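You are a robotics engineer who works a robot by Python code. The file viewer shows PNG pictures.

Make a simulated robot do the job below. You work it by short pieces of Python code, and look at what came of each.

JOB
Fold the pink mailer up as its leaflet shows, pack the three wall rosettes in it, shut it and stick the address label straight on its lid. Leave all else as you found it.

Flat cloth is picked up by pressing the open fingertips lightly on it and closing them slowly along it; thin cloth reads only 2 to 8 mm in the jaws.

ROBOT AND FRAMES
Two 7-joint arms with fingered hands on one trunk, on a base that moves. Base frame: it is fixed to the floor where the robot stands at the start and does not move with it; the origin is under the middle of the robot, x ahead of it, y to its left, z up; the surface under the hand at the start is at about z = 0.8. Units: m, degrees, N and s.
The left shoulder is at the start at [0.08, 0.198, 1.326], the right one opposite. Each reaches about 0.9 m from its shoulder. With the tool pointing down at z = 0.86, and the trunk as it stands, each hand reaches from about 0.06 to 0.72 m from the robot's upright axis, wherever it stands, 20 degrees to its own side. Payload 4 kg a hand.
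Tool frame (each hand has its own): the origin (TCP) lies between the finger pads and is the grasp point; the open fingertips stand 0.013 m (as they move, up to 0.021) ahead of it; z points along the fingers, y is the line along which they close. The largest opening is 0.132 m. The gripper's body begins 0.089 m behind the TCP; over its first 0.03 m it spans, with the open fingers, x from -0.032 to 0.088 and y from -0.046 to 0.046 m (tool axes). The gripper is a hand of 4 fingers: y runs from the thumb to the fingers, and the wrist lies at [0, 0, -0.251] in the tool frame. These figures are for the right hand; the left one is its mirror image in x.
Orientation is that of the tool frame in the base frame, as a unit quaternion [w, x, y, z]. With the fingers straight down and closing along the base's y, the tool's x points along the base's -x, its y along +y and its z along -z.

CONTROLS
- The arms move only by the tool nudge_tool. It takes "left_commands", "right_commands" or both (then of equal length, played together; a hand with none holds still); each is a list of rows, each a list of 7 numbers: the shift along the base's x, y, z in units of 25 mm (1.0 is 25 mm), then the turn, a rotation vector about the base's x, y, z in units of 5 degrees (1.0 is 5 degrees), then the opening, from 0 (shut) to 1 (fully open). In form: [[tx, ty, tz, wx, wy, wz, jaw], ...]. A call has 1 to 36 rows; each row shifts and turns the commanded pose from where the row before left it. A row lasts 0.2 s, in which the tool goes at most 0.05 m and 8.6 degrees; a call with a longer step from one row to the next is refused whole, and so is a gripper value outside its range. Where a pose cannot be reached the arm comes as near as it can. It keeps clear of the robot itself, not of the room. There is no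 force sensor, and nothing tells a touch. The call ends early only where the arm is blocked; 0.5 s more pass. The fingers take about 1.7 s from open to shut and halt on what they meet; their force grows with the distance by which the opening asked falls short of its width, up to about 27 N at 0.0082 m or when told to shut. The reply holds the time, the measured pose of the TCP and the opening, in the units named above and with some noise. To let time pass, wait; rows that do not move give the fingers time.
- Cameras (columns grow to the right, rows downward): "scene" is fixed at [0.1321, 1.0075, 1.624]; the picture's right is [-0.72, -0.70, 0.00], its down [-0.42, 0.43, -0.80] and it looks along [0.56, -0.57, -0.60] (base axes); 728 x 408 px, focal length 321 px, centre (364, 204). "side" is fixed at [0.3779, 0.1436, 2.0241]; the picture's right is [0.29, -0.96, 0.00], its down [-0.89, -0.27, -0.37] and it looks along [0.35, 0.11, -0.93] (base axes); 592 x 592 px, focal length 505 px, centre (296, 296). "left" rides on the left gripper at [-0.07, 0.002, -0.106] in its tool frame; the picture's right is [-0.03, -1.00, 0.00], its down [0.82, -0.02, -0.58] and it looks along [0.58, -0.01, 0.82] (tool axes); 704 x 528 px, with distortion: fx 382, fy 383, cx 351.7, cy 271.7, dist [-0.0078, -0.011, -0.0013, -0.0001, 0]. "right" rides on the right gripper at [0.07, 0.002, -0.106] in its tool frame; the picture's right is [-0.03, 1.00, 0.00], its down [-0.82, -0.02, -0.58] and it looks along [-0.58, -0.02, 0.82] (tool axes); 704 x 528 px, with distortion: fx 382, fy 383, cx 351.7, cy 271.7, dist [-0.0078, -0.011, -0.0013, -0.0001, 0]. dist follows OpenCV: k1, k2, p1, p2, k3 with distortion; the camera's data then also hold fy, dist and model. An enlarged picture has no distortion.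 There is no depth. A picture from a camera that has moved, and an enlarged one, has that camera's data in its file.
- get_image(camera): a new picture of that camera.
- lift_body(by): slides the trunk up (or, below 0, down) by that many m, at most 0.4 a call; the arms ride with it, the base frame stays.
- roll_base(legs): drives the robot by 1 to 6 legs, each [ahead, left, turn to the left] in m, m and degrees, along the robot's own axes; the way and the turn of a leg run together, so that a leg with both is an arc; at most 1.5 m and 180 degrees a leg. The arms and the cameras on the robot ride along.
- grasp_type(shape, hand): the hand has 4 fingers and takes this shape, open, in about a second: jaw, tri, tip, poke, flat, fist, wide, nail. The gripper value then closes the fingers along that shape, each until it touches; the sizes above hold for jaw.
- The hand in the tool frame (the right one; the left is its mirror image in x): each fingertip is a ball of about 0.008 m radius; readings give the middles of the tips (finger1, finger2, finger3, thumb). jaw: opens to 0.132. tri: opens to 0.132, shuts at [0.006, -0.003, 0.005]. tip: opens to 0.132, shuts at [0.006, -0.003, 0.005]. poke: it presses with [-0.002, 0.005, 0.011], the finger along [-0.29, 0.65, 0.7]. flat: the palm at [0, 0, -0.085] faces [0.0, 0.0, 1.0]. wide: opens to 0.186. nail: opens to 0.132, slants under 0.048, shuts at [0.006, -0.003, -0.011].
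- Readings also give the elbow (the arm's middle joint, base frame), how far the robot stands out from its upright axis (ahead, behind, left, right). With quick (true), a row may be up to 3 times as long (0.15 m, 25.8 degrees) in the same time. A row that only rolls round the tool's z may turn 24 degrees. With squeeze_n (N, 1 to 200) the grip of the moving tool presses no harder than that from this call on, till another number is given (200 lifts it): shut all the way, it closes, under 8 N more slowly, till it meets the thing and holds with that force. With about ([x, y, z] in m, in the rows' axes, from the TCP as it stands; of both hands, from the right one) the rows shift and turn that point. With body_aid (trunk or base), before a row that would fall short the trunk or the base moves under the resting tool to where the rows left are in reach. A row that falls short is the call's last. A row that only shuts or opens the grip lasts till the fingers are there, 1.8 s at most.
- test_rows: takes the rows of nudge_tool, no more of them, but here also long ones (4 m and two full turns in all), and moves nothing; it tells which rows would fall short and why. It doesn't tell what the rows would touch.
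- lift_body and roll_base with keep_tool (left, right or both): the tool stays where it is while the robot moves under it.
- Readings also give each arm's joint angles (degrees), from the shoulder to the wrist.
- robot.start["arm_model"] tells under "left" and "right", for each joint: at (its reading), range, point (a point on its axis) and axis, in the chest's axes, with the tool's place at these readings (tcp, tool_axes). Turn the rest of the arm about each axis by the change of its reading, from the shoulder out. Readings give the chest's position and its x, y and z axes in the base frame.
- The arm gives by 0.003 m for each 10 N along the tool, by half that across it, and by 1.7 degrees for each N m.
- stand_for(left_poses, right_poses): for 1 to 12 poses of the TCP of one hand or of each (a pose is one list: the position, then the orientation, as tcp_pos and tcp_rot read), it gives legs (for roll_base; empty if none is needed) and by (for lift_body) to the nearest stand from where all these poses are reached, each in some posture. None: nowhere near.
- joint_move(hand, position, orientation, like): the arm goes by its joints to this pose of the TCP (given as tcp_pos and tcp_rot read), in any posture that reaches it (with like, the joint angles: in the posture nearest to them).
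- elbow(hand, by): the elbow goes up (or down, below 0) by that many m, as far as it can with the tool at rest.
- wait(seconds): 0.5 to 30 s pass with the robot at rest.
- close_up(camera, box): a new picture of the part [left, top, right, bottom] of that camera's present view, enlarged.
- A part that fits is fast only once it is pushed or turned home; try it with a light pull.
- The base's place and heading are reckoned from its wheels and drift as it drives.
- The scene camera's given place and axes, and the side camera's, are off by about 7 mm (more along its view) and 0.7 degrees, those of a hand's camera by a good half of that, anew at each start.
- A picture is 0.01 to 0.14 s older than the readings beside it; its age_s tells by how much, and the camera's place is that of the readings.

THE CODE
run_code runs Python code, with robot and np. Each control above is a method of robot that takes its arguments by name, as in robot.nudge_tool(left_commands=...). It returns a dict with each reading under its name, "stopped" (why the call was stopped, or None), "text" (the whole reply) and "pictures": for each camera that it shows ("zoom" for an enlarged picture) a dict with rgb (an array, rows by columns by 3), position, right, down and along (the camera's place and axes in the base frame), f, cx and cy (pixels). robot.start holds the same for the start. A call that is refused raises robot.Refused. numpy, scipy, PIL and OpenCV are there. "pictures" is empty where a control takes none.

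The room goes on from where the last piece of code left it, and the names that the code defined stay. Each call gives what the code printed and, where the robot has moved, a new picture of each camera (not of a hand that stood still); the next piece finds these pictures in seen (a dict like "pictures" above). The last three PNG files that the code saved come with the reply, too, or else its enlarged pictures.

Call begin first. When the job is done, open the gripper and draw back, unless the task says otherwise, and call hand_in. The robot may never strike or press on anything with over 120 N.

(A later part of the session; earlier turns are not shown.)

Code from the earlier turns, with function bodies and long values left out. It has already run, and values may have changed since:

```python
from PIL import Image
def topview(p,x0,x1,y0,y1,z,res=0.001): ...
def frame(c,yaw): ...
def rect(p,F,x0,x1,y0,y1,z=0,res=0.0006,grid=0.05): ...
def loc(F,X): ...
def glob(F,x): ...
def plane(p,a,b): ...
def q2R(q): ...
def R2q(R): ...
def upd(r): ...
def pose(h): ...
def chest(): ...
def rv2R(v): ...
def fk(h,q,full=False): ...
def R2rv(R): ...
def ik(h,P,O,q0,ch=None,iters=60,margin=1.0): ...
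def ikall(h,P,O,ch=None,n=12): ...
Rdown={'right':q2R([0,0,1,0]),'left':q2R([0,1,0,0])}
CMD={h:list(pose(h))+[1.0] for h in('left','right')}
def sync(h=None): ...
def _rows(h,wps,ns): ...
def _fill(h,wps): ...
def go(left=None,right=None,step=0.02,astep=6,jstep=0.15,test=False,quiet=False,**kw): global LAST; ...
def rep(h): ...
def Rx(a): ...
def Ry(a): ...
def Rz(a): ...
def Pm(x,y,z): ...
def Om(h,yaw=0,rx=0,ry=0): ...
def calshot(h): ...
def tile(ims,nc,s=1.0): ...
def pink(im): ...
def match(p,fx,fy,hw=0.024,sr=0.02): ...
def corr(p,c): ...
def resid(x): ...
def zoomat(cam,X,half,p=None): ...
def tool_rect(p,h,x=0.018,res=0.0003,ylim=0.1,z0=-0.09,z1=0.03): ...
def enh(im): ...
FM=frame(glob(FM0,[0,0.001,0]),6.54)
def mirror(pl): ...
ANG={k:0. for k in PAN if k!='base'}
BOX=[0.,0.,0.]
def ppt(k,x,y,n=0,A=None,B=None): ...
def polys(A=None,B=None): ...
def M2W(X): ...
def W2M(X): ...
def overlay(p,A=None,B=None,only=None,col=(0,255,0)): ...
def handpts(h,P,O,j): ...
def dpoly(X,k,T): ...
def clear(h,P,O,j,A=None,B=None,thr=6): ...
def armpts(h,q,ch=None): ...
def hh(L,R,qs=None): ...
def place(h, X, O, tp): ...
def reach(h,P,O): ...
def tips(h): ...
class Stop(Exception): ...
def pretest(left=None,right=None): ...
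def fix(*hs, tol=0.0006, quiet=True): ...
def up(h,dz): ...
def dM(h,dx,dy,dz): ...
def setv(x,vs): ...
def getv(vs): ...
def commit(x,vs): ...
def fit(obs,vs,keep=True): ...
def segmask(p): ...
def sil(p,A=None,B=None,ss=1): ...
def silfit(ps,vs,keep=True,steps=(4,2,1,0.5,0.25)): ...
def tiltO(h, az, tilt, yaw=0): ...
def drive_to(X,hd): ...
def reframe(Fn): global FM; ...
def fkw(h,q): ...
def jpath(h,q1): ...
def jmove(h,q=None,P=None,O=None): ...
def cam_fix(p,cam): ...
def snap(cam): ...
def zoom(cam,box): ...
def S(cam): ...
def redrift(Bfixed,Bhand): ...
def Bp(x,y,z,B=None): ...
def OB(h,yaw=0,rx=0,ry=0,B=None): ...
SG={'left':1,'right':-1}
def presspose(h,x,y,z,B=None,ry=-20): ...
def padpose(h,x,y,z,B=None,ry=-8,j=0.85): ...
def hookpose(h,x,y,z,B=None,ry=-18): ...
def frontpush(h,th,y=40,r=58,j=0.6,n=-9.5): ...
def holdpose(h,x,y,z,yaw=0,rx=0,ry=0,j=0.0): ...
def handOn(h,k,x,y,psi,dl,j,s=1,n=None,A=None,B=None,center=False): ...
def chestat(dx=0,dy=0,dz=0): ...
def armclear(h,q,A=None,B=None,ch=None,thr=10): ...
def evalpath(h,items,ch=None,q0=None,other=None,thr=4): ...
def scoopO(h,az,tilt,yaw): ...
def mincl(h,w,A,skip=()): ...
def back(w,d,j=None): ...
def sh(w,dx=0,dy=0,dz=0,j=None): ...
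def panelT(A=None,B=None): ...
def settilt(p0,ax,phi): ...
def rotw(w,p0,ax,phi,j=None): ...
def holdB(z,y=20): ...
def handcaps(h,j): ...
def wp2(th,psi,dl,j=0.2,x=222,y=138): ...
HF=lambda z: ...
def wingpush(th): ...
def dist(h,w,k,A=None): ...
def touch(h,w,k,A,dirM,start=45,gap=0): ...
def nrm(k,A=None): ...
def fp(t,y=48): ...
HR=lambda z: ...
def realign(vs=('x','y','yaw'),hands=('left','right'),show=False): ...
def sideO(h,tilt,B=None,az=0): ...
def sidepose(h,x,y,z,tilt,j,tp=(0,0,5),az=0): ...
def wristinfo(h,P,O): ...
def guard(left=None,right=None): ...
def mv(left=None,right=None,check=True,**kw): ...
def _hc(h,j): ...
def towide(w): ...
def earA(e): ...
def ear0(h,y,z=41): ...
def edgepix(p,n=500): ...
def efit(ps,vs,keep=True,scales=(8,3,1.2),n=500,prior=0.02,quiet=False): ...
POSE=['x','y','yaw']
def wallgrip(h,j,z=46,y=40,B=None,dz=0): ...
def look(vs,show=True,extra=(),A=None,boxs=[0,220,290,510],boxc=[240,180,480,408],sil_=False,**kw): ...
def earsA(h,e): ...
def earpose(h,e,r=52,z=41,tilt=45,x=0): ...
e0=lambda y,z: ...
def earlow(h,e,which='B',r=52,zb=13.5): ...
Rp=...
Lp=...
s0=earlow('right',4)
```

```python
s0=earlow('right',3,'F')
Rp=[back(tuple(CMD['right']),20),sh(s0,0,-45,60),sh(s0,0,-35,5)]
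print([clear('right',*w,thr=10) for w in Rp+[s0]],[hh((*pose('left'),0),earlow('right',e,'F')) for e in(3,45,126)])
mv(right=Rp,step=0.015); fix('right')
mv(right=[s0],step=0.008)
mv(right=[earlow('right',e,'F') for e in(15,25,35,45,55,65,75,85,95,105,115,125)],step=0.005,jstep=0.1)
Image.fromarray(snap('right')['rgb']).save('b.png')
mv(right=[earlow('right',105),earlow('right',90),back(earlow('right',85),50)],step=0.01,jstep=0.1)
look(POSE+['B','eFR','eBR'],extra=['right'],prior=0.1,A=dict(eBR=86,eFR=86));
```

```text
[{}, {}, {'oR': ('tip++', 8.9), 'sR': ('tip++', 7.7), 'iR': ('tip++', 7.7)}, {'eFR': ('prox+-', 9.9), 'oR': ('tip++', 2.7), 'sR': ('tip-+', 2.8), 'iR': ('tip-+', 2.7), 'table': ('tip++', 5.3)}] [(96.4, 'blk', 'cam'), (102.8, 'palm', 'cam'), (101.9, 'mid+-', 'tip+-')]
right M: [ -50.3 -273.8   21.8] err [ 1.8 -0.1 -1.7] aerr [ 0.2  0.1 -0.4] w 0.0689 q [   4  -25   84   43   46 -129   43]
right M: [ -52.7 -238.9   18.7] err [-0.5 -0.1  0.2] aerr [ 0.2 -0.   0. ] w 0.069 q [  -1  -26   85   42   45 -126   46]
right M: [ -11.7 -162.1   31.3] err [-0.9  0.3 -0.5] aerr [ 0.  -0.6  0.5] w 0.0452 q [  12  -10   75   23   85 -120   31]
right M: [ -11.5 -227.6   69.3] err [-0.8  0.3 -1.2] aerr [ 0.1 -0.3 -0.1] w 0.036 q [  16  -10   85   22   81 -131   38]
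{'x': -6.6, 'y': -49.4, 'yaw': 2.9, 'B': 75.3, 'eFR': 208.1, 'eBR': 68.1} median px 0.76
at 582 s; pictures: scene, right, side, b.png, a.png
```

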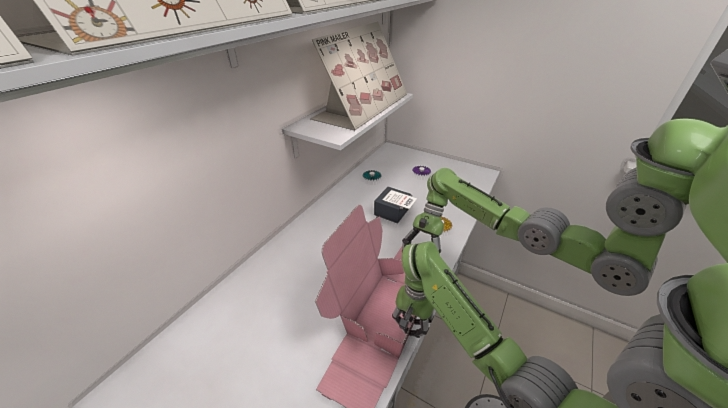

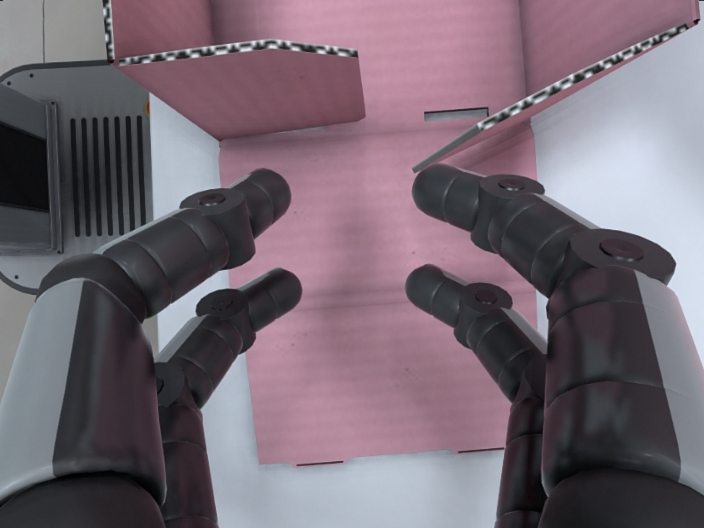

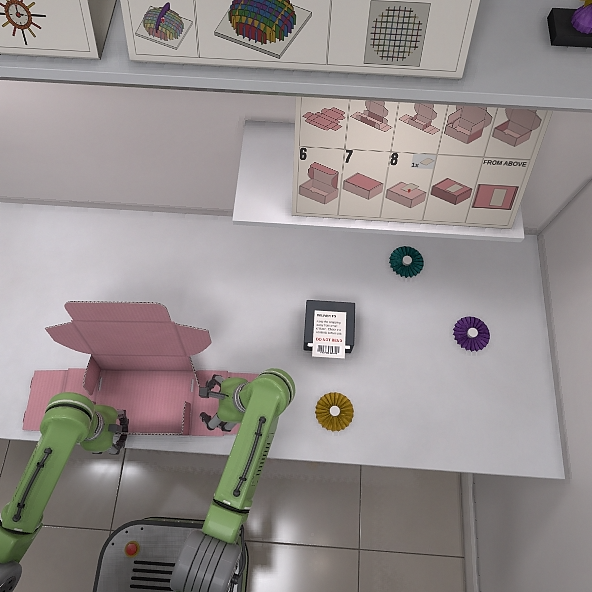

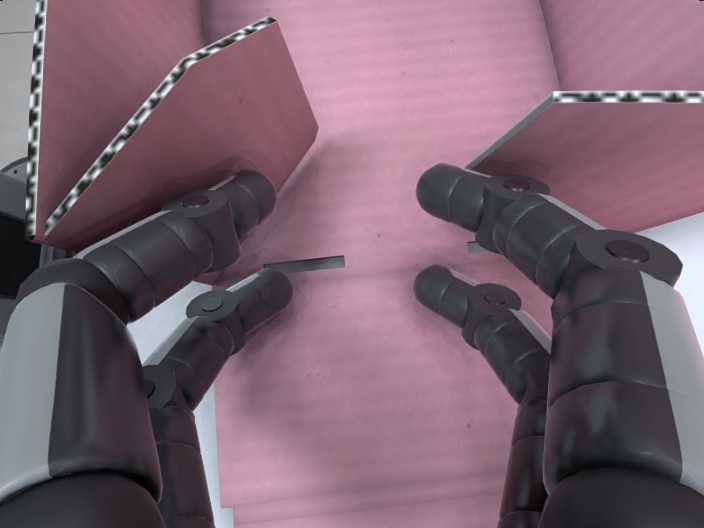

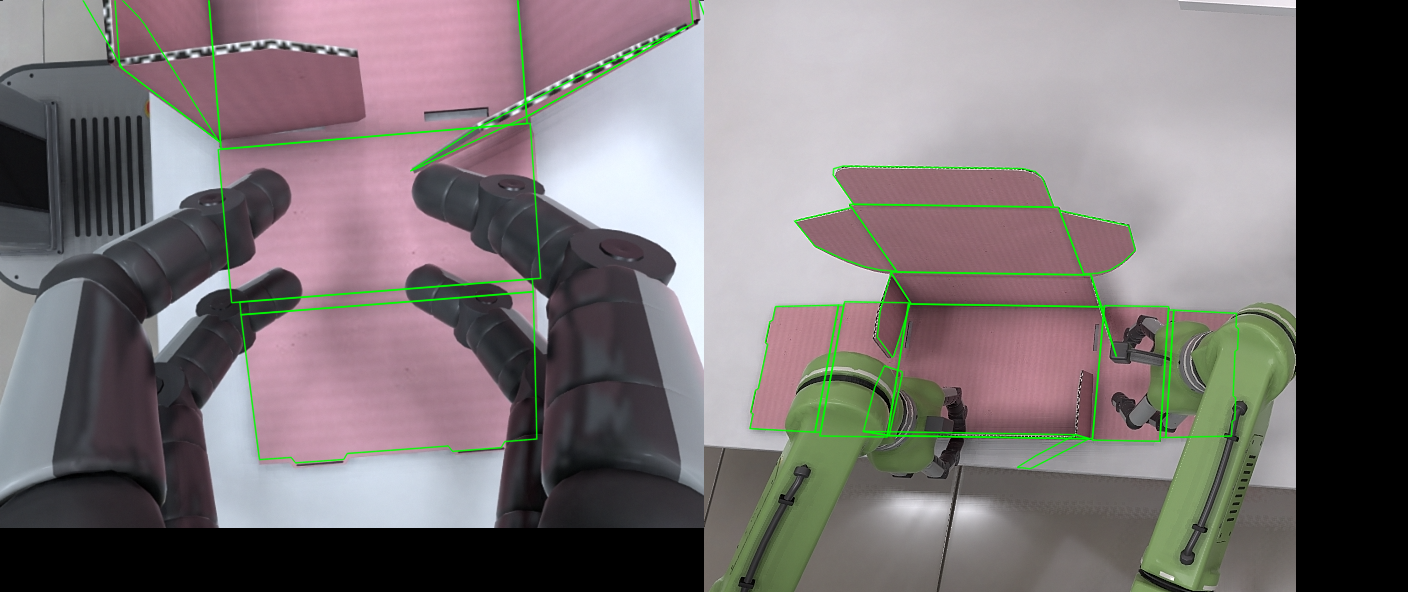

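```python
ANG['eFR']=92
look(POSE+['B','eFR','eBR'],extra=['right'],prior=0.5,show=False)
def earV(h,k,e,B_,r=50,z=36,tilt=38):
    A={k:e,'B':B_}; O=sideO(h,tilt); sx=1 if k[1]=='B' else -1
    X=ppt(k,sx*(77+z-1.3),(114.7+r)*SG[h],-9.5,A); R=panelT(A)[k][0]
    w=(place(h,X,O,(-18*SG[h],8*sx*(-SG[h])*1.0,5)),O,0.0)
    return touch(h,w,k,A,R[:,2])
path=[earV('right','eBR',e,77) for e in(55,70,85,100,112,124)]
evalpath('right',[(e,w,{'eBR':e,'B':77}) for e,w in zip((55,70,85,100,112,124),path)],thr=6)
print([W2M(w[0]).round() for w in path])
```

```text
{'x': -6.7, 'y': -49.2, 'yaw': 2.8, 'B': 75.3, 'eFR': 94.6, 'eBR': 68.0} median px 0.66
55 [14, 16, 58, 14, 79, -122, 28] ok {'eBR': ('tip+-', 0.0)}  
70 [13, 11, 63, 16, 79, -123, 29] ok {'eBR': ('tip+-', -0.0)}  
85 [12, 7, 66, 17, 79, -122, 31] ok {'eBR': ('tip+-', -0.0)}  
100 [10, 5, 68, 18, 79, -121, 32] ok {'eBR': ('tip++', 0.0)}  
112 [9, 5, 68, 18, 79, -120, 32] ok {'eBR': ('tip++', 0.0)}  
124 [8, 5, 67, 18, 78, -119, 33] ok {'eFR': ('mid+-', 5.1), 'eBR': ('tip++', -0.0)}  
[array([  49., -222.,   35.]), array([  37., -210.,   37.]), array([  30., -195.,   39.]), array([  27., -180.,   39.]), array([  28., -170.,   39.]), array([  30., -159.,   38.])]
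at 582 s; pictures: 617_zoom.png, 618_zoom.png
```

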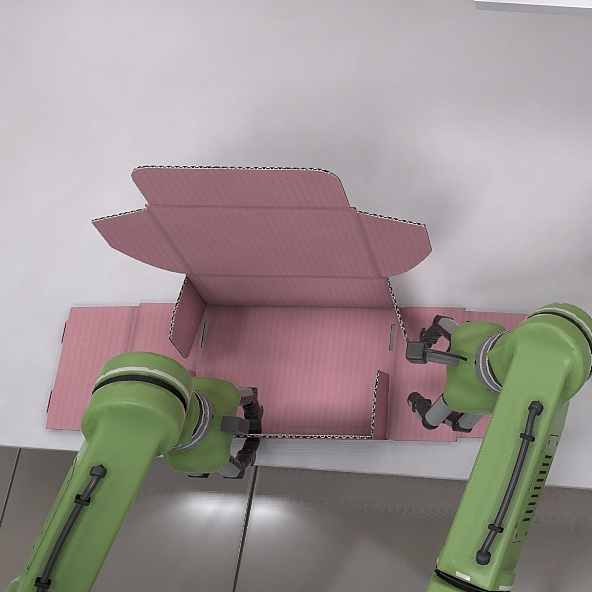

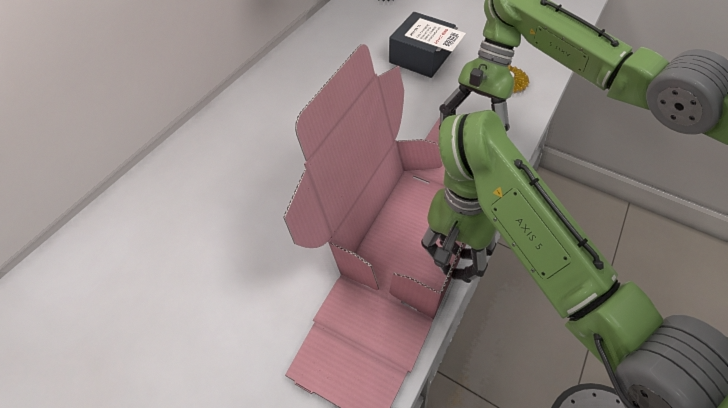

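```python
path.append(earV('right','eBR',128,76))
mv(right=[back(tuple(CMD['right']),15,0.0),back(path[0],25),path[0]],step=0.01,jstep=0.1)
mv(right=path[1:],step=0.005)
Image.fromarray(snap('right')['rgb']).save('b.png')
mv(right=[path[3],path[1],back(path[1],35,0.6)],step=0.01,jstep=0.1)
look(POSE+['B','eFR','eBR'],extra=['right'],prior=0.5,A=dict(eBR=86));
```

```text
right M: [  48.1 -223.4   32.5] err [-1.  -1.  -2.3] aerr [ 0.2 -0.2  0.1] w 0.0 q [  15   15   59   15   79 -123   27]
right M: [  32.3 -158.5   38.6] err [ 0.1 -2.4 -0.2] aerr [ 0.2 -0.2  0.1] w 0.0 q [   8    4   68   18   78 -119   32]
right M: [  38.6 -232.4   63. ] err [ 0.2 -0.6 -2. ] aerr [ 0.3 -0.3  0.1] w 0.0574 q [  16   11   68   13   83 -128   31]
{'x': -7.3, 'y': -49.2, 'yaw': 2.0, 'B': 76.6, 'eFR': 94.2, 'eBR': 86.1} median px 0.93
at 592 s; pictures: scene, right, side, b.png, a.png
```

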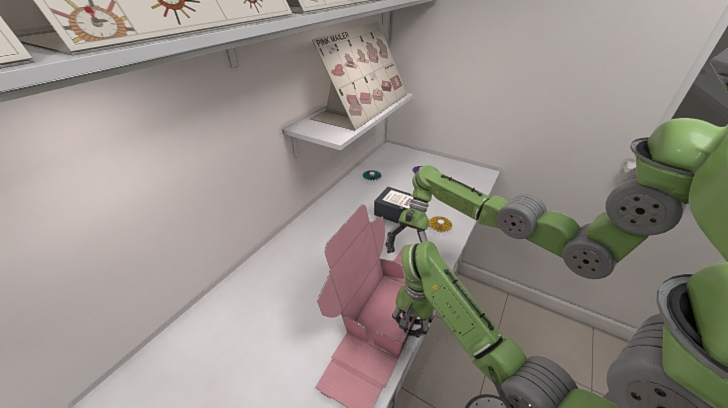

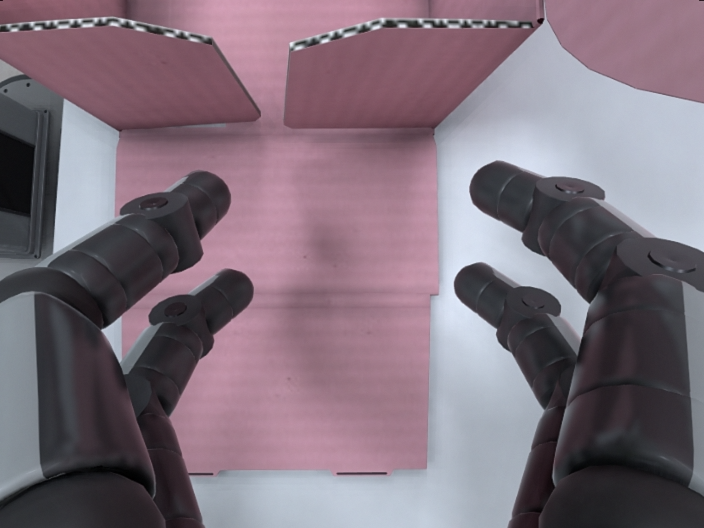

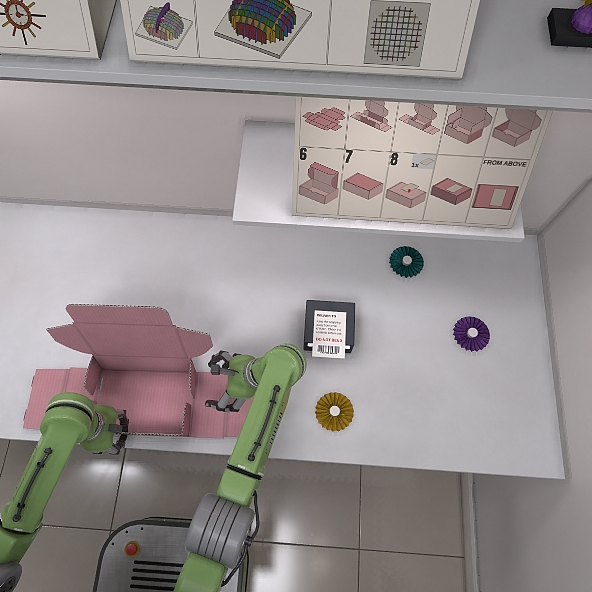

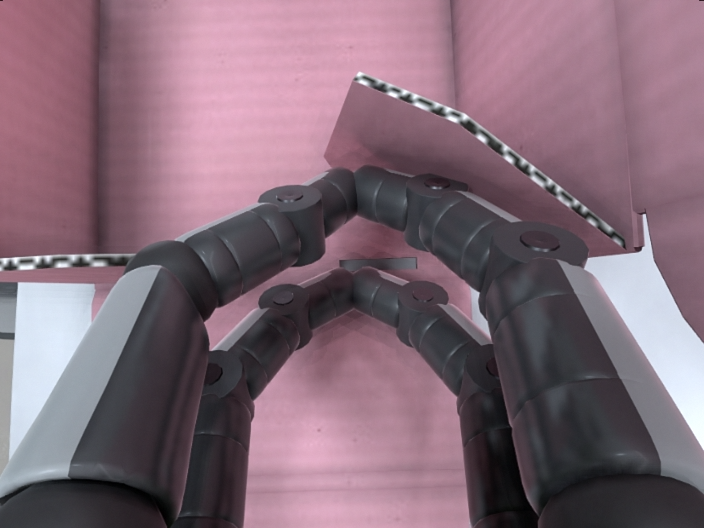

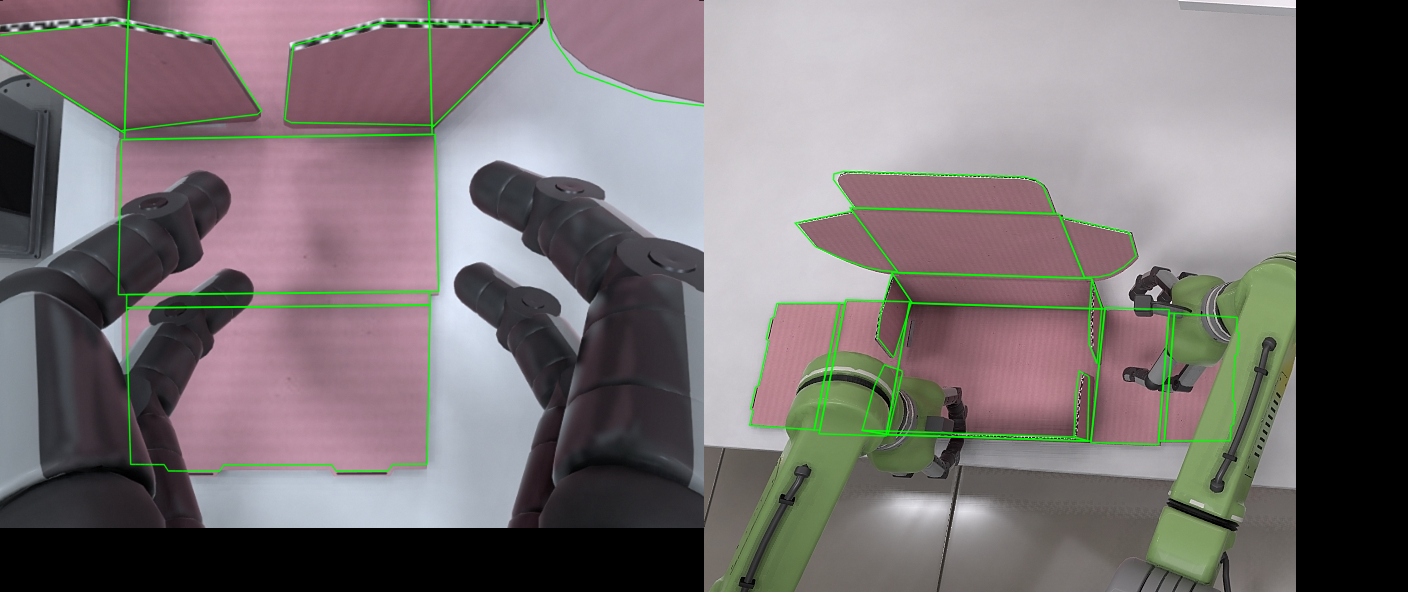

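```python
def wingR(th,j=0.5): return handOn('right','wR',232,-143,130,0,j,s=1,A={'B':th,'lid':0,'wR':0})
print(np.round(FM[1].T@wingR(80)[1],2),np.round(FM[1].T@CMD['right'][1],2))
w0=wingR(68)
Rp=[back(tuple(CMD['right']),60),back(w0,70),w0]
evalpath('right',[(i,w,{}) for i,w in enumerate(Rp)]+[(t,wingR(t),{'B':t}) for t in(80,95)],thr=10,other=(*pose('left'),0))
```

```text
[[ 0.11  0.98 -0.14]
 [ 0.65  0.03  0.76]
 [ 0.75 -0.17 -0.63]] [[-0.04  1.   -0.03]
 [ 0.79  0.05  0.61]
 [ 0.62  0.   -0.79]]
0 [19, 16, 71, 7, 88, -136, 36] ok {}  (202.3, 'blk', 'tip+-')
1 [17, 77, -4, 16, 112, -154, 69] E20 {}  (231.1, 'blk', 'tip+-')
2 [12, 77, -12, 19, 103, -143, 59] E2 {}  (174.3, 'palm', 'tip+-')
80 [14, 36, 28, 41, 126, -163, 83] ok {'wR': ('tip-+', 4.7)}  (152.5, 'palm', 'tip+-')
95 [16, 15, 37, 64, 125, -158, 75] ok {'wR': ('tip-+', 4.7)}  (127.5, 'blk', 'tip+-')
at 592 s; pictures: none, as the robot has not moved
```

```python
def wingR(th,j=0.4): return handOn('right','wR',215,-138,120,15,j,s=1,A={'B':th,'lid':0,'wR':0})
w0=wingR(68)
Rp=[back(tuple(CMD['right']),50),back(w0,55),w0]
evalpath('right',[(i,w,{}) for i,w in enumerate(Rp)]+[(t,wingR(t),{'B':t}) for t in(80,95)],thr=10)
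mv(right=Rp,step=0.015)
mv(right=[wingR(t) for t in(75,80,85,90,94)],step=0.006)
look(POSE+['B','lid'],prior=0.5,A=dict(B=91),show=False)
mv(right=[wingR(t) for t in(88,82)]+[back(wingR(82),55)],step=0.008); robot.wait(seconds=2)
look(POSE+['B','lid'],prior=0.5,A=dict(B=87));
```

```text
0 [19, 15, 71, 8, 87, -135, 36] ok {}  
1 [19, 35, 51, 3, 103, -131, 54] ok {}  
2 [15, 30, 51, 8, 99, -124, 52] ok {}  
80 [16, 9, 68, 17, 100, -121, 44] ok {'wR': ('prox++', 2.2)}  
95 [19, -12, 78, 30, 101, -115, 29] ok {'wR': ('prox++', 2.2)}  
right M: [ 101.9 -182.7  137.9] err [-0.2 -2.8  1.2] aerr [-0.2  0.  -0. ] w 0.0516 q [  15   29   54    5   99 -124   51]
right M: [  38.8 -183.7  133.9] err [-1.2 -1.5 -1.3] aerr [-0.2 -0.1 -0.1] w 0.052 q [  20  -11   79   28  101 -116   30]
{'x': -10.1, 'y': -52.7, 'yaw': 0.3, 'B': 92.0, 'lid': 2.0} median px 0.57
right M: [  50.9 -234.5  165.3] err [-0.8 -1.6 -2.4] aerr [ 0.1 -0.2  0.2] w 0.052 q [  24    4   78   14  106 -128   46]
{'x': -9.8, 'y': -52.9, 'yaw': 0.5, 'B': 90.3, 'lid': 1.7} median px 0.59
at 603 s; pictures: scene, right, side, a.png
```

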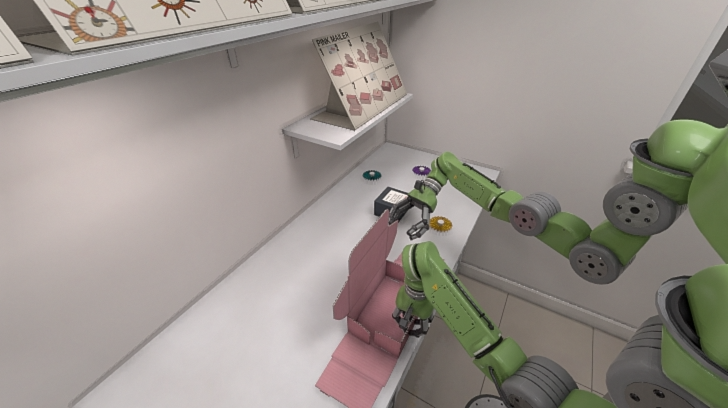

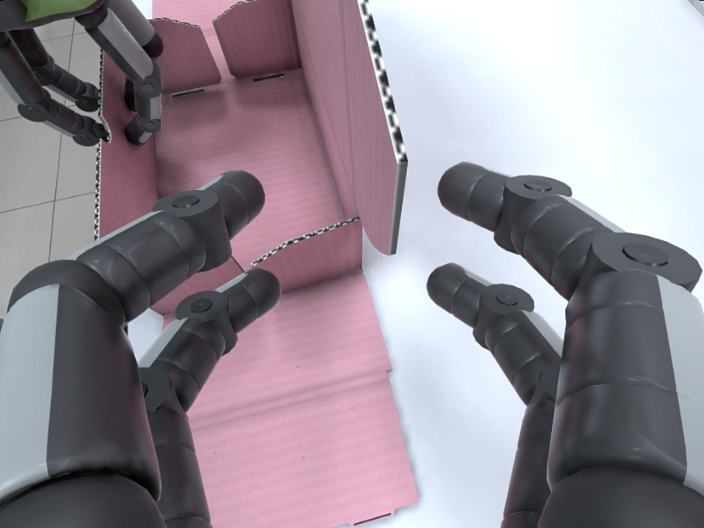

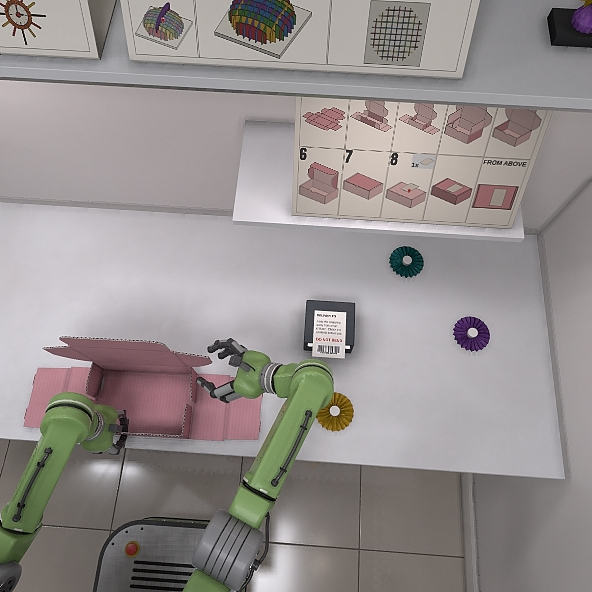

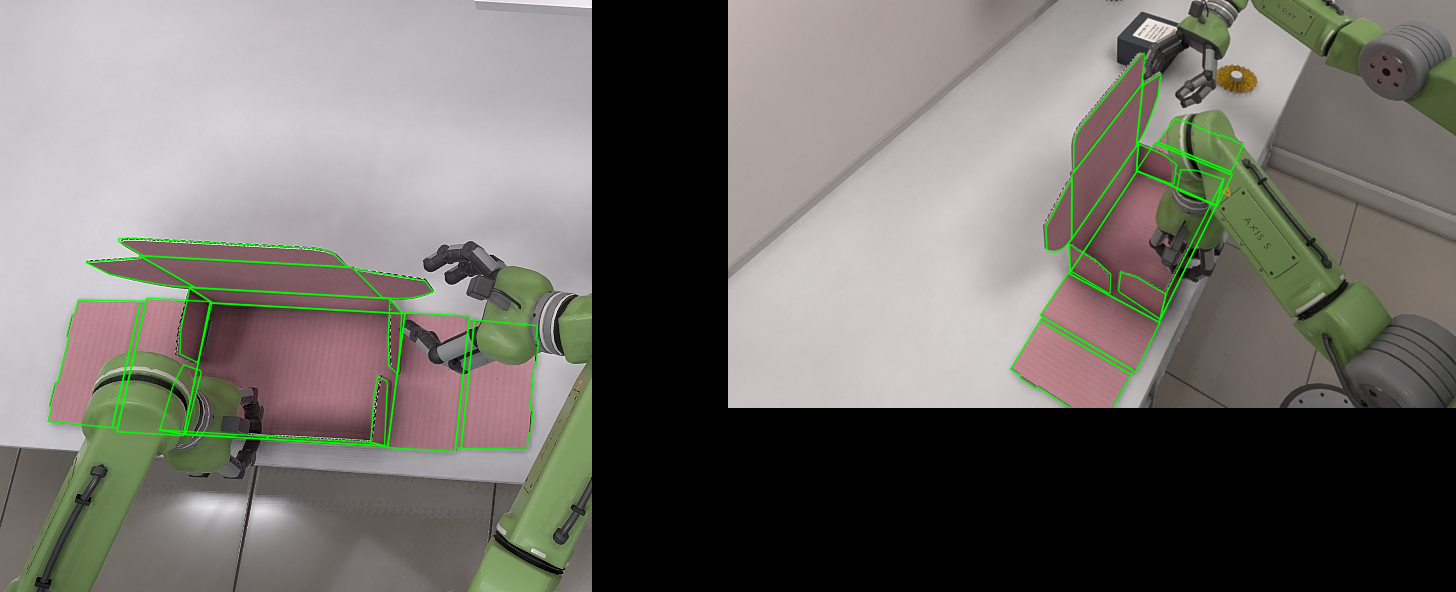

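```python
wc=lambda th:handOn('right','wR',228,-140,120,10,0.4,s=1,A={'B':th,'lid':0,'wR':0},center=True)
w1=touch('right',wc(88),'wR',{'B':84.5,'lid':0,'wR':0},(1,0,0),start=15); print(W2M(wc(90)[0]),W2M(w1[0]),dist('right',w1,'wR',{'B':84.5,'lid':0,'wR':0}))
mv(right=[back(wc(90),40),wc(90)],step=0.012); mv(right=[w1],step=0.004)
mv(right=[wc(86),back(wc(86),60)],step=0.01)
look(POSE+['B','lid','wL','wR','tuck','F'],prior=0.5,A=dict(B=86,lid=0),extra=['right'])
print(ppt('wR',245,-175),ppt('wL',245,175),ppt('iR',71.5,-277,A={'oR':70}))
```

```text
[  67.6984 -196.397   154.762 ] [  58.0545 -196.3461  154.6988] (np.float64(-0.968388100623014), 'tip++')
right M: [  67.9 -194.9  153.4] err [ 0.2  1.5 -1.4] aerr [-0.   0.1 -0. ] w 0.052 q [  19    6   72   16  104 -123   38]
right M: [  57.9 -198.4  151.5] err [-0.1 -2.1 -3.2] aerr [-0.  -0.5 -0.1] w 0.052 q [  20    4   75   16  104 -125   40]
right M: [  70.8 -247.5  183. ] err [ 0.2  0.1 -1.6] aerr [ 0.1 -0.5  0. ] w 0.052 q [  24   17   70    7  109 -133   44]
{'x': -10.1, 'y': -52.5, 'yaw': 0.7, 'B': 88.8, 'lid': 1.9, 'wL': 4.6, 'wR': 4.5, 'tuck': 4.2, 'F': 88.5} median px 0.64
[  64.2845 -226.3942  169.2109] [ 59.8414 123.155  169.2095] [  63.5244 -223.9913  150.7111]
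at 608 s; pictures: scene, right, side, a.png
```

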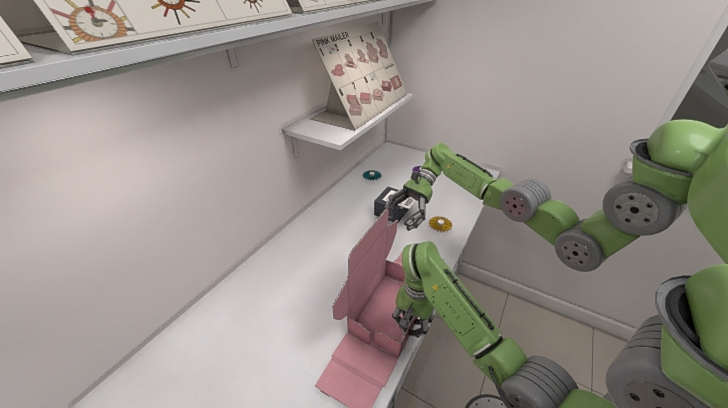

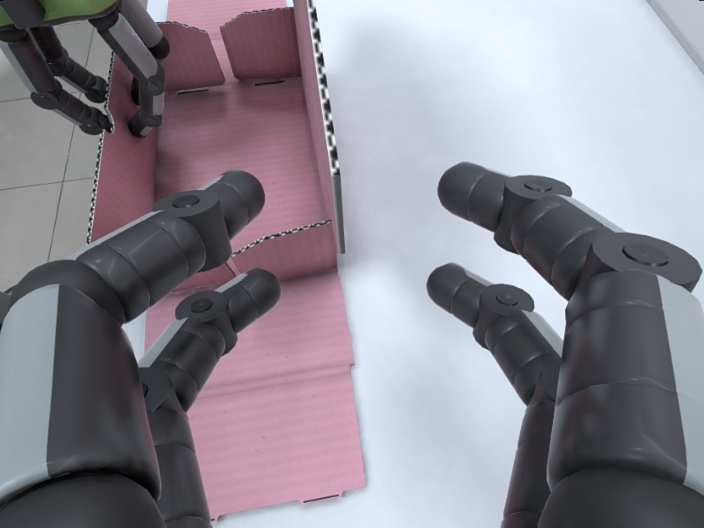

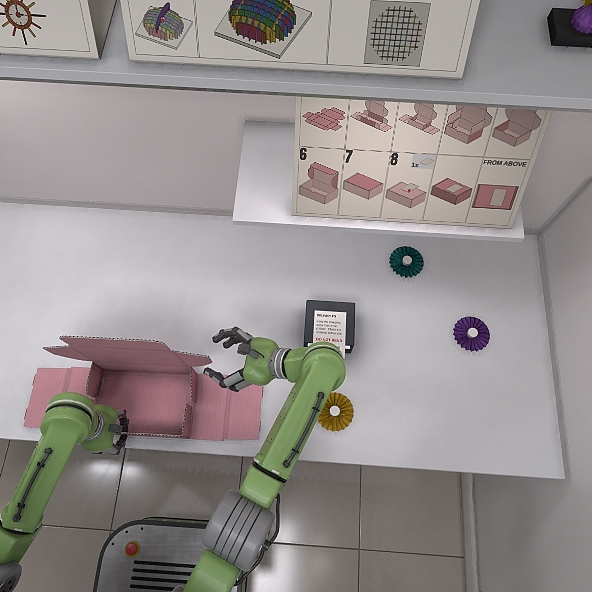

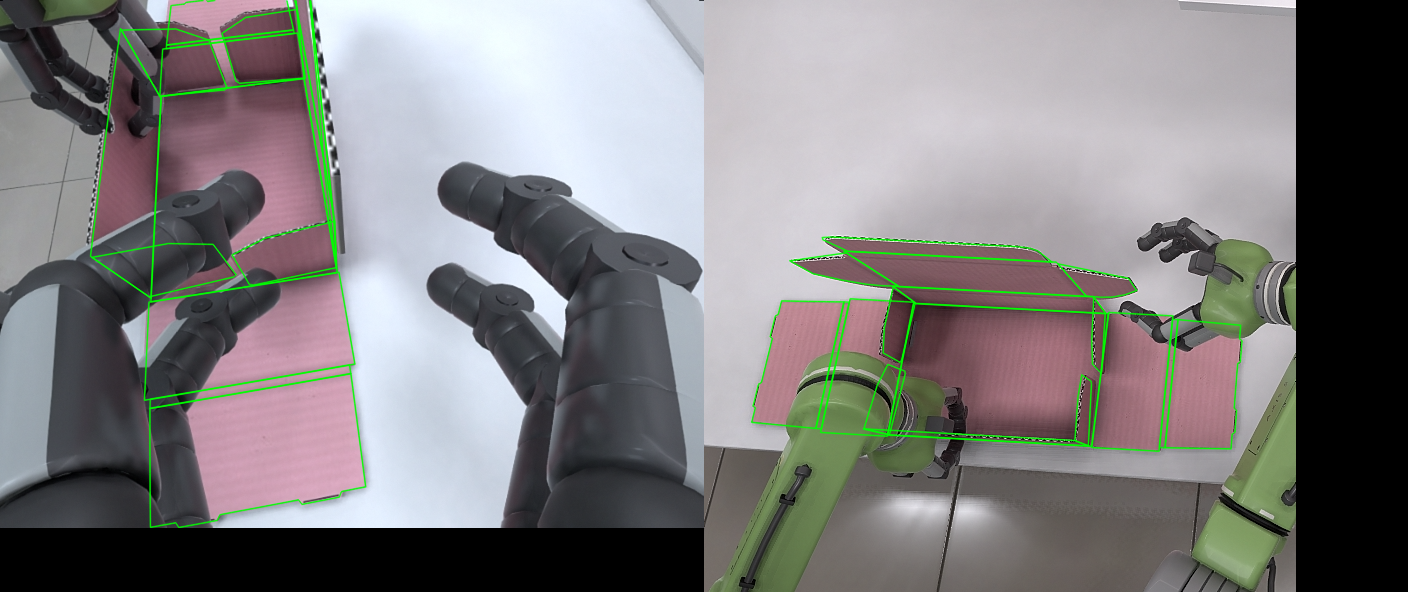

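```python
for t in(78,76,74): print(t,dist('right',wc(t),'wR',{'B':84.5,'lid':0,'wR':0}))
mv(right=[back(wc(88),40),wc(88)],step=0.012); mv(right=[wc(82),wc(75)],step=0.004)
mv(right=[wc(84),back(wc(84),60)],step=0.01)
look(POSE+['B','lid','wL','wR','tuck','F'],prior=0.5,A=dict(B=85,lid=0),extra=['right'])
print(ppt('wR',245,-175),ppt('wL',245,175),ppt('iR',71.5,-277,A={'oR':70}))
```

```text
78 (np.float64(5.639378779761897), 'tip+-')
76 (np.float64(-0.1765993506483916), 'tip+-')
74 (np.float64(-6.003936608590154), 'tip+-')
right M: [  71.8 -196.7  154.9] err [-1.4 -0.9  0.2] aerr [ 0.1 -0.3 -0.1] w 0.052 q [  19    9   71   14  104 -124   38]
right M: [ 108.6 -195.7  150.5] err [ 1.1 -0.4  0.7] aerr [ 0.  -0.4  0.1] w 0.0519 q [  17   34   50    3  102 -125   45]
right M: [  74.9 -248.7  182.5] err [-2.3 -1.8 -2. ] aerr [-0.1 -0.1 -0.1] w 0.0519 q [  24   22   68    4  108 -133   44]
{'x': -10.0, 'y': -53.0, 'yaw': 0.6, 'B': 84.5, 'lid': -1.2, 'wL': 3.9, 'wR': 1.1, 'tuck': 4.8, 'F': 88.0} median px 0.66
[  85.6453 -226.9388  168.4723] [ 78.451  122.831  168.8631] [  63.3758 -224.5796  150.7111]
at 614 s; pictures: scene, right, side, a.png
```

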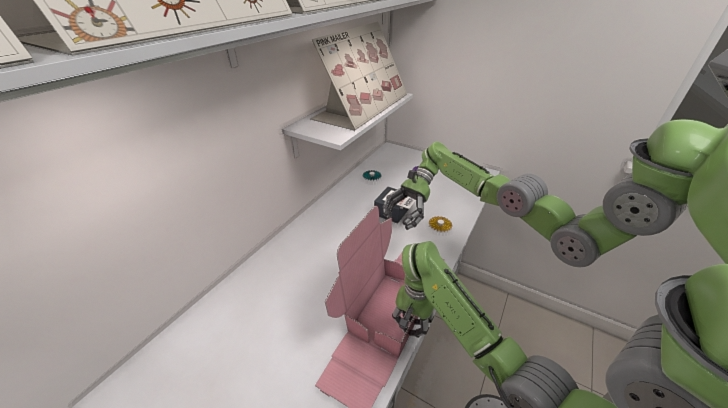

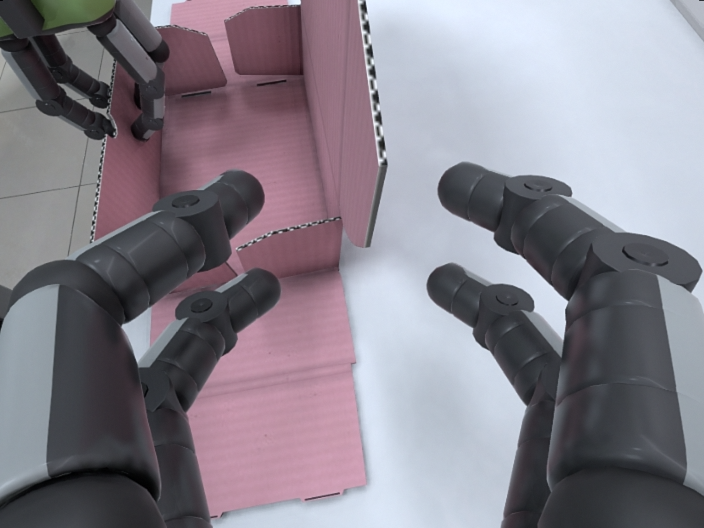

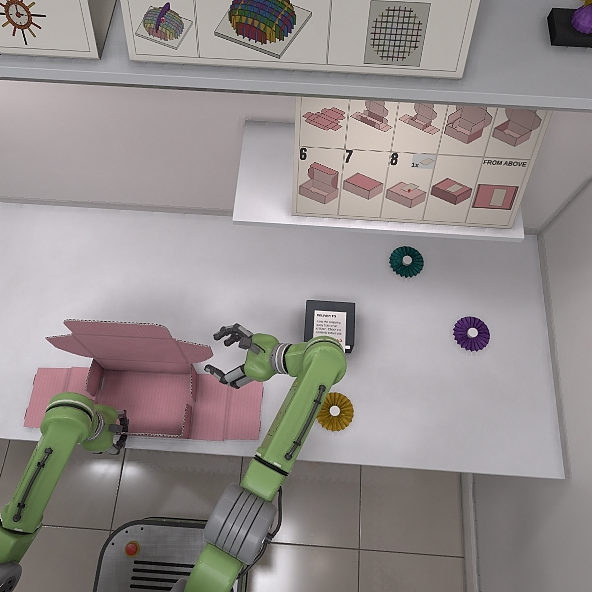

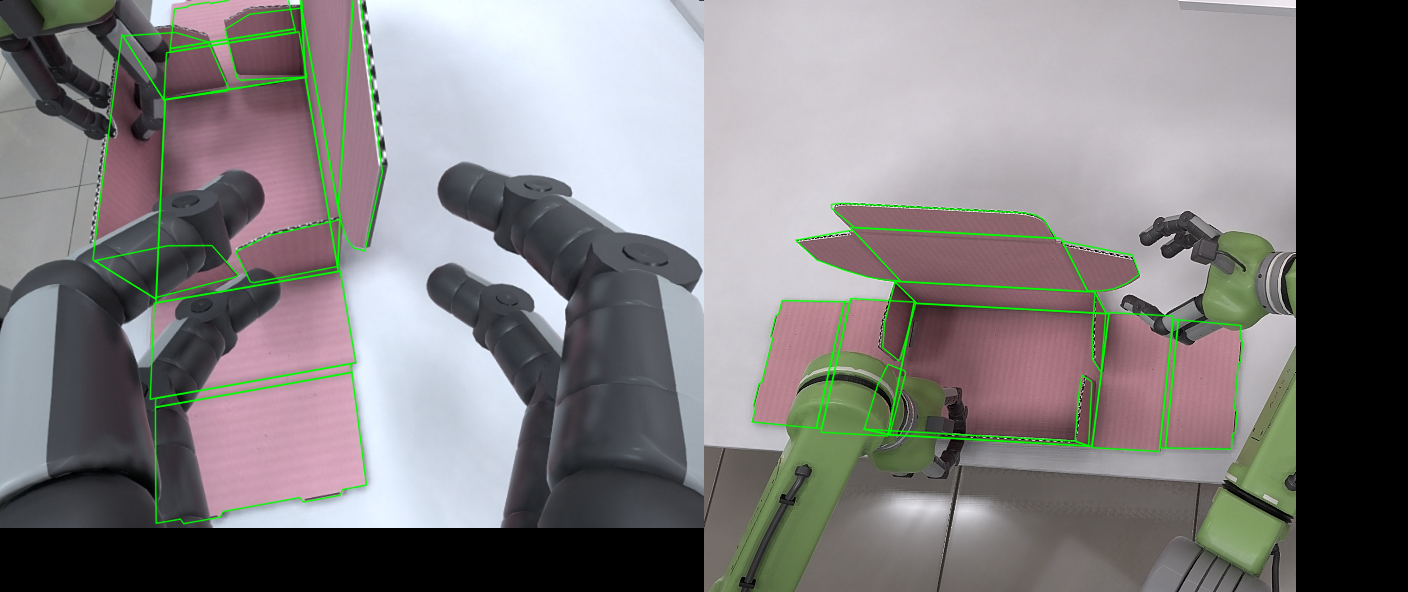

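```python
def flapO(h,tilt,az=0): return FM[1]@Rz(BOX[2]+az*SG[h])@Rx(-tilt*SG[h])@Rdown[h]
def scoop(h,o,bend=0,y=256,j=0.4,tilt=58,az=20):
    K=h[0].upper(); A={'o'+K:o,'s'+K:bend,'i'+K:bend}; O=flapO(h,tilt,az)
    return (place(h,ppt('i'+K,0,y*SG[h],-9.5,A),O,(0,-(8+66*j),5)),O,j),A
def scoopT(h,o,bend=0,**kw):
    w,A=scoop(h,o,bend,**kw); K=h[0].upper()
    return w
items=[(o,*scoop('right',o,b,az=np.interp(o,[10,60],[20,0]))) for o,b in((10,0),(20,4),(40,6),(60,6),(80,6),(90,8))]
print(np.round(FM[1].T@items[0][1][1],2))
evalpath('right',items,q0=[20,10,50,20,100,-110,-40],thr=8,other=(*pose('left'),0))
s0=scoop('right',10)[0]; pre=sh(s0,-12,-48,0)
Rp=[(Pm(0,-300,150),flapO('right',40,20)@Rz(45),0.4),sh(pre,0,0,70),pre]
print([clear('right',*w,thr=10) for w in Rp],W2M(pre[0]),handpts('right',*pre)[0].min(0))
print(pretest(right=Rp))
```

```text
[[-0.94  0.18  0.28]
 [ 0.33  0.5   0.8 ]
 [ 0.    0.85 -0.53]]
10 [33, -6, 64, 31, 101, -126, -54] ok {'iR': ('mid+-', -3.3), 'table': ('tip+-', 7.7)}  (221.1, 'prox+-', 'tip++')
20 [32, -5, 68, 28, 106, -132, -49] ok {'iR': ('tip+-', -2.3)}  (210.7, 'blk', 'tip++')
40 [28, -3, 75, 23, 113, -143, -41] ok {'iR': ('tip+-', -2.0)}  (175.5, 'blk', 'tip++')
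60 [23, 0, 79, 17, 119, -149, -36] ok {'iR': ('tip--', -0.0)}  (138.6, 'blk', 'tip++')
80 [18, -5, 83, 23, 116, -144, -34] ok {'iR': ('tip--', -0.0)}  (97.6, 'blk', 'tip++')
90 [14, -8, 83, 26, 113, -139, -34] ok {'iR': ('tip--', -0.0)}  (74.3, 'blk', 'tip++')
[{}, {}, {'table': ('tip+-', 7.7)}] [ -14.5586 -343.3421   47.7302] [-116.7092 -547.3609   15.9078]
(True, 'every row is in reach\nright fingertips at the last pose, as now bent (base frame): [[0.503, 0.277, 0.873], [0.539, 0.273, 0.873], [0.535, 0.238, 0.815], [0.499, 0.243, 0.814]]')
at 614 s; pictures: scene, side
```

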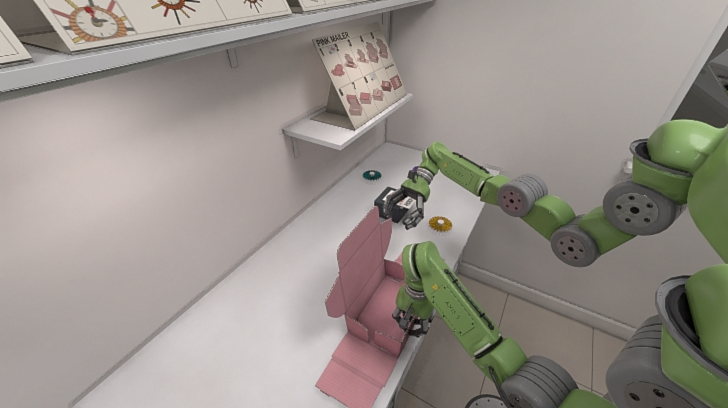

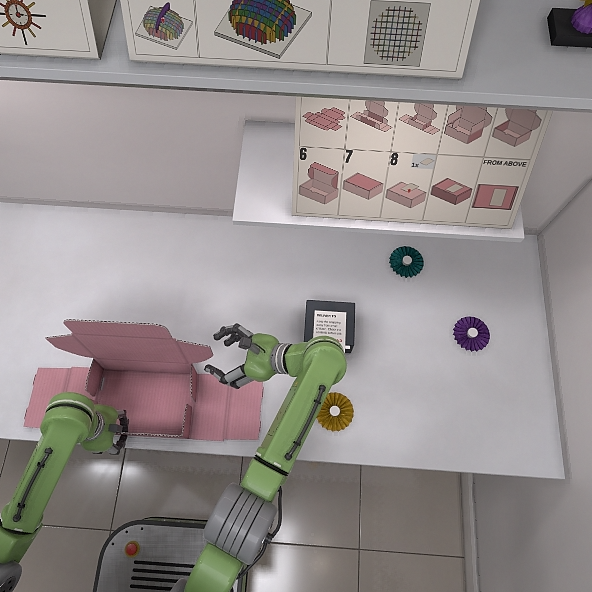

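```python
mv(right=[back(tuple(CMD['right']),10)]+Rp[:2],step=0.02); fix('right')
mv(right=[pre],step=0.01)
G0=tuple(CMD['left']); pv=Bp(0,200,0); axv=-(Bp(1,200,0)-pv)
mv(left=[rotw(G0,pv,axv,a) for a in(2,4,5.5)],step=0.005)
```

```text
right M: [ -14.6 -345.1  116.7] err [-0.1 -1.7 -1. ] aerr [ 0.3 -0.5  0.1] w 0.0519 q [  40   -3   67   34  116 -144  -37]
right M: [ -13.7 -344.2   47.4] err [ 0.8 -0.9 -0.3] aerr [ 0.  -0.   0.1] w 0.0519 q [  40    1   54   34  107 -135  -51]
left M: [-88.5 -10.2  66.1] err [ 1.5 -2.1  0. ] aerr [-0.3 -0.1  0.2] w 0.0063 q [ -20  -26   80   57   61 -142 -102]
at 623 s; pictures: scene, right, left, side
```

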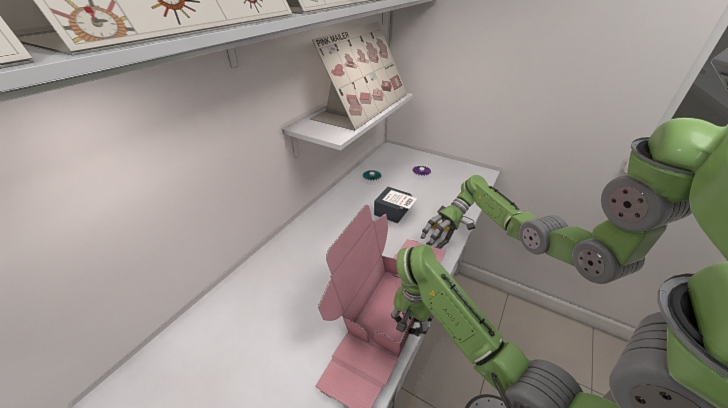

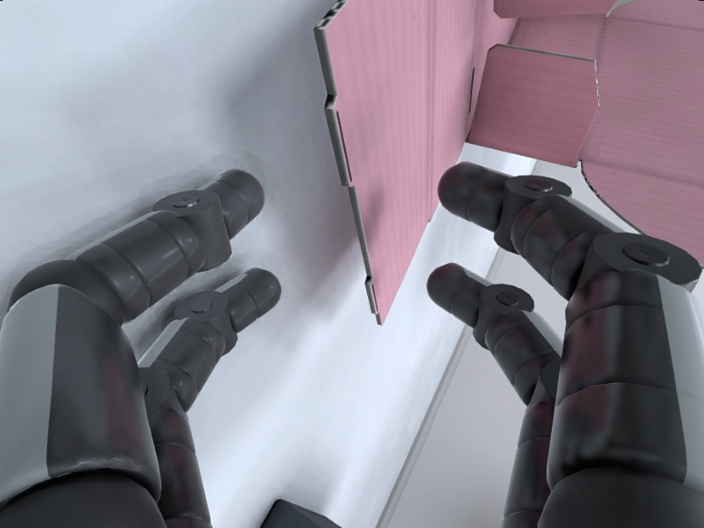

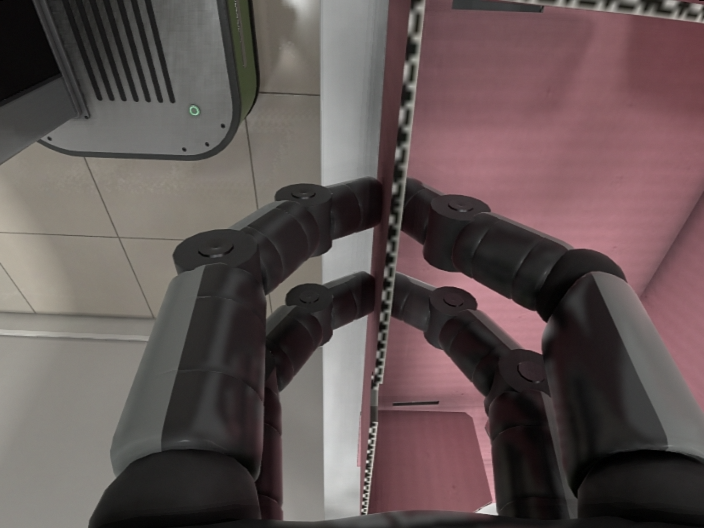

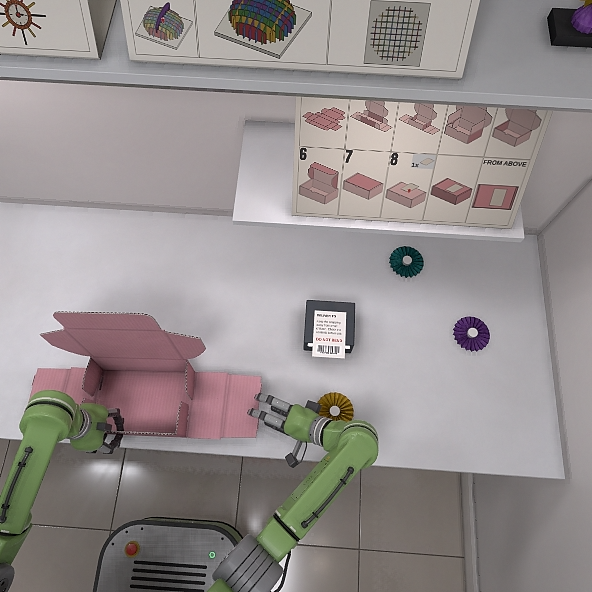

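```python
mv(right=[sh(s0,0,4,0)],step=0.008)
mv(left=[rotw(G0,pv,axv,a) for a in(4,2,0)]+[sh(G0,0,0,-2)],step=0.005)
ANG['oR']=10
look(POSE+['oR','B'],prior=0.5,show=False)
sp=lambda h,o,b:scoop(h,o,b,az=np.interp(o,[10,60],[20,0]))[0]
mv(right=[sp('right',o,b) for o,b in((15,2),(20,4),(27,5),(34,6),(41,6),(48,6),(55,6))],step=0.008)
look(POSE+['oR','sR','iR','B'],prior=0.3,A=dict(oR=55,sR=6,iR=6),extra=['right']);
```

```text
right M: [  -1.5 -291.3   47.9] err [1.1 0.  0.2] aerr [-0.1  0.3  0. ] w 0.0519 q [  33   -5   57   38  102 -127  -52]
left M: [-88.2 -15.1  49.8] err [ 1.8 -1.3  0.8] aerr [-0.6  0.1  0.1] w 0.0064 q [ -24  -22   76   55   55 -140 -101]
{'x': -9.2, 'y': -53.7, 'yaw': 0.5, 'oR': 11.8, 'B': 85.0} median px 0.55
right M: [  -5.5 -236.3  149. ] err [ 1.6 -1.1  0.7] aerr [-0.1  0.1 -0.2] w 0.0525 q [  25    0   73   24  119 -149  -35]
{'x': -8.9, 'y': -51.3, 'yaw': 0.6, 'oR': 52.6, 'sR': -3.6, 'iR': 20.1, 'B': 85.3} median px 1.0
at 631 s; pictures: scene, right, left, side, a.png
```

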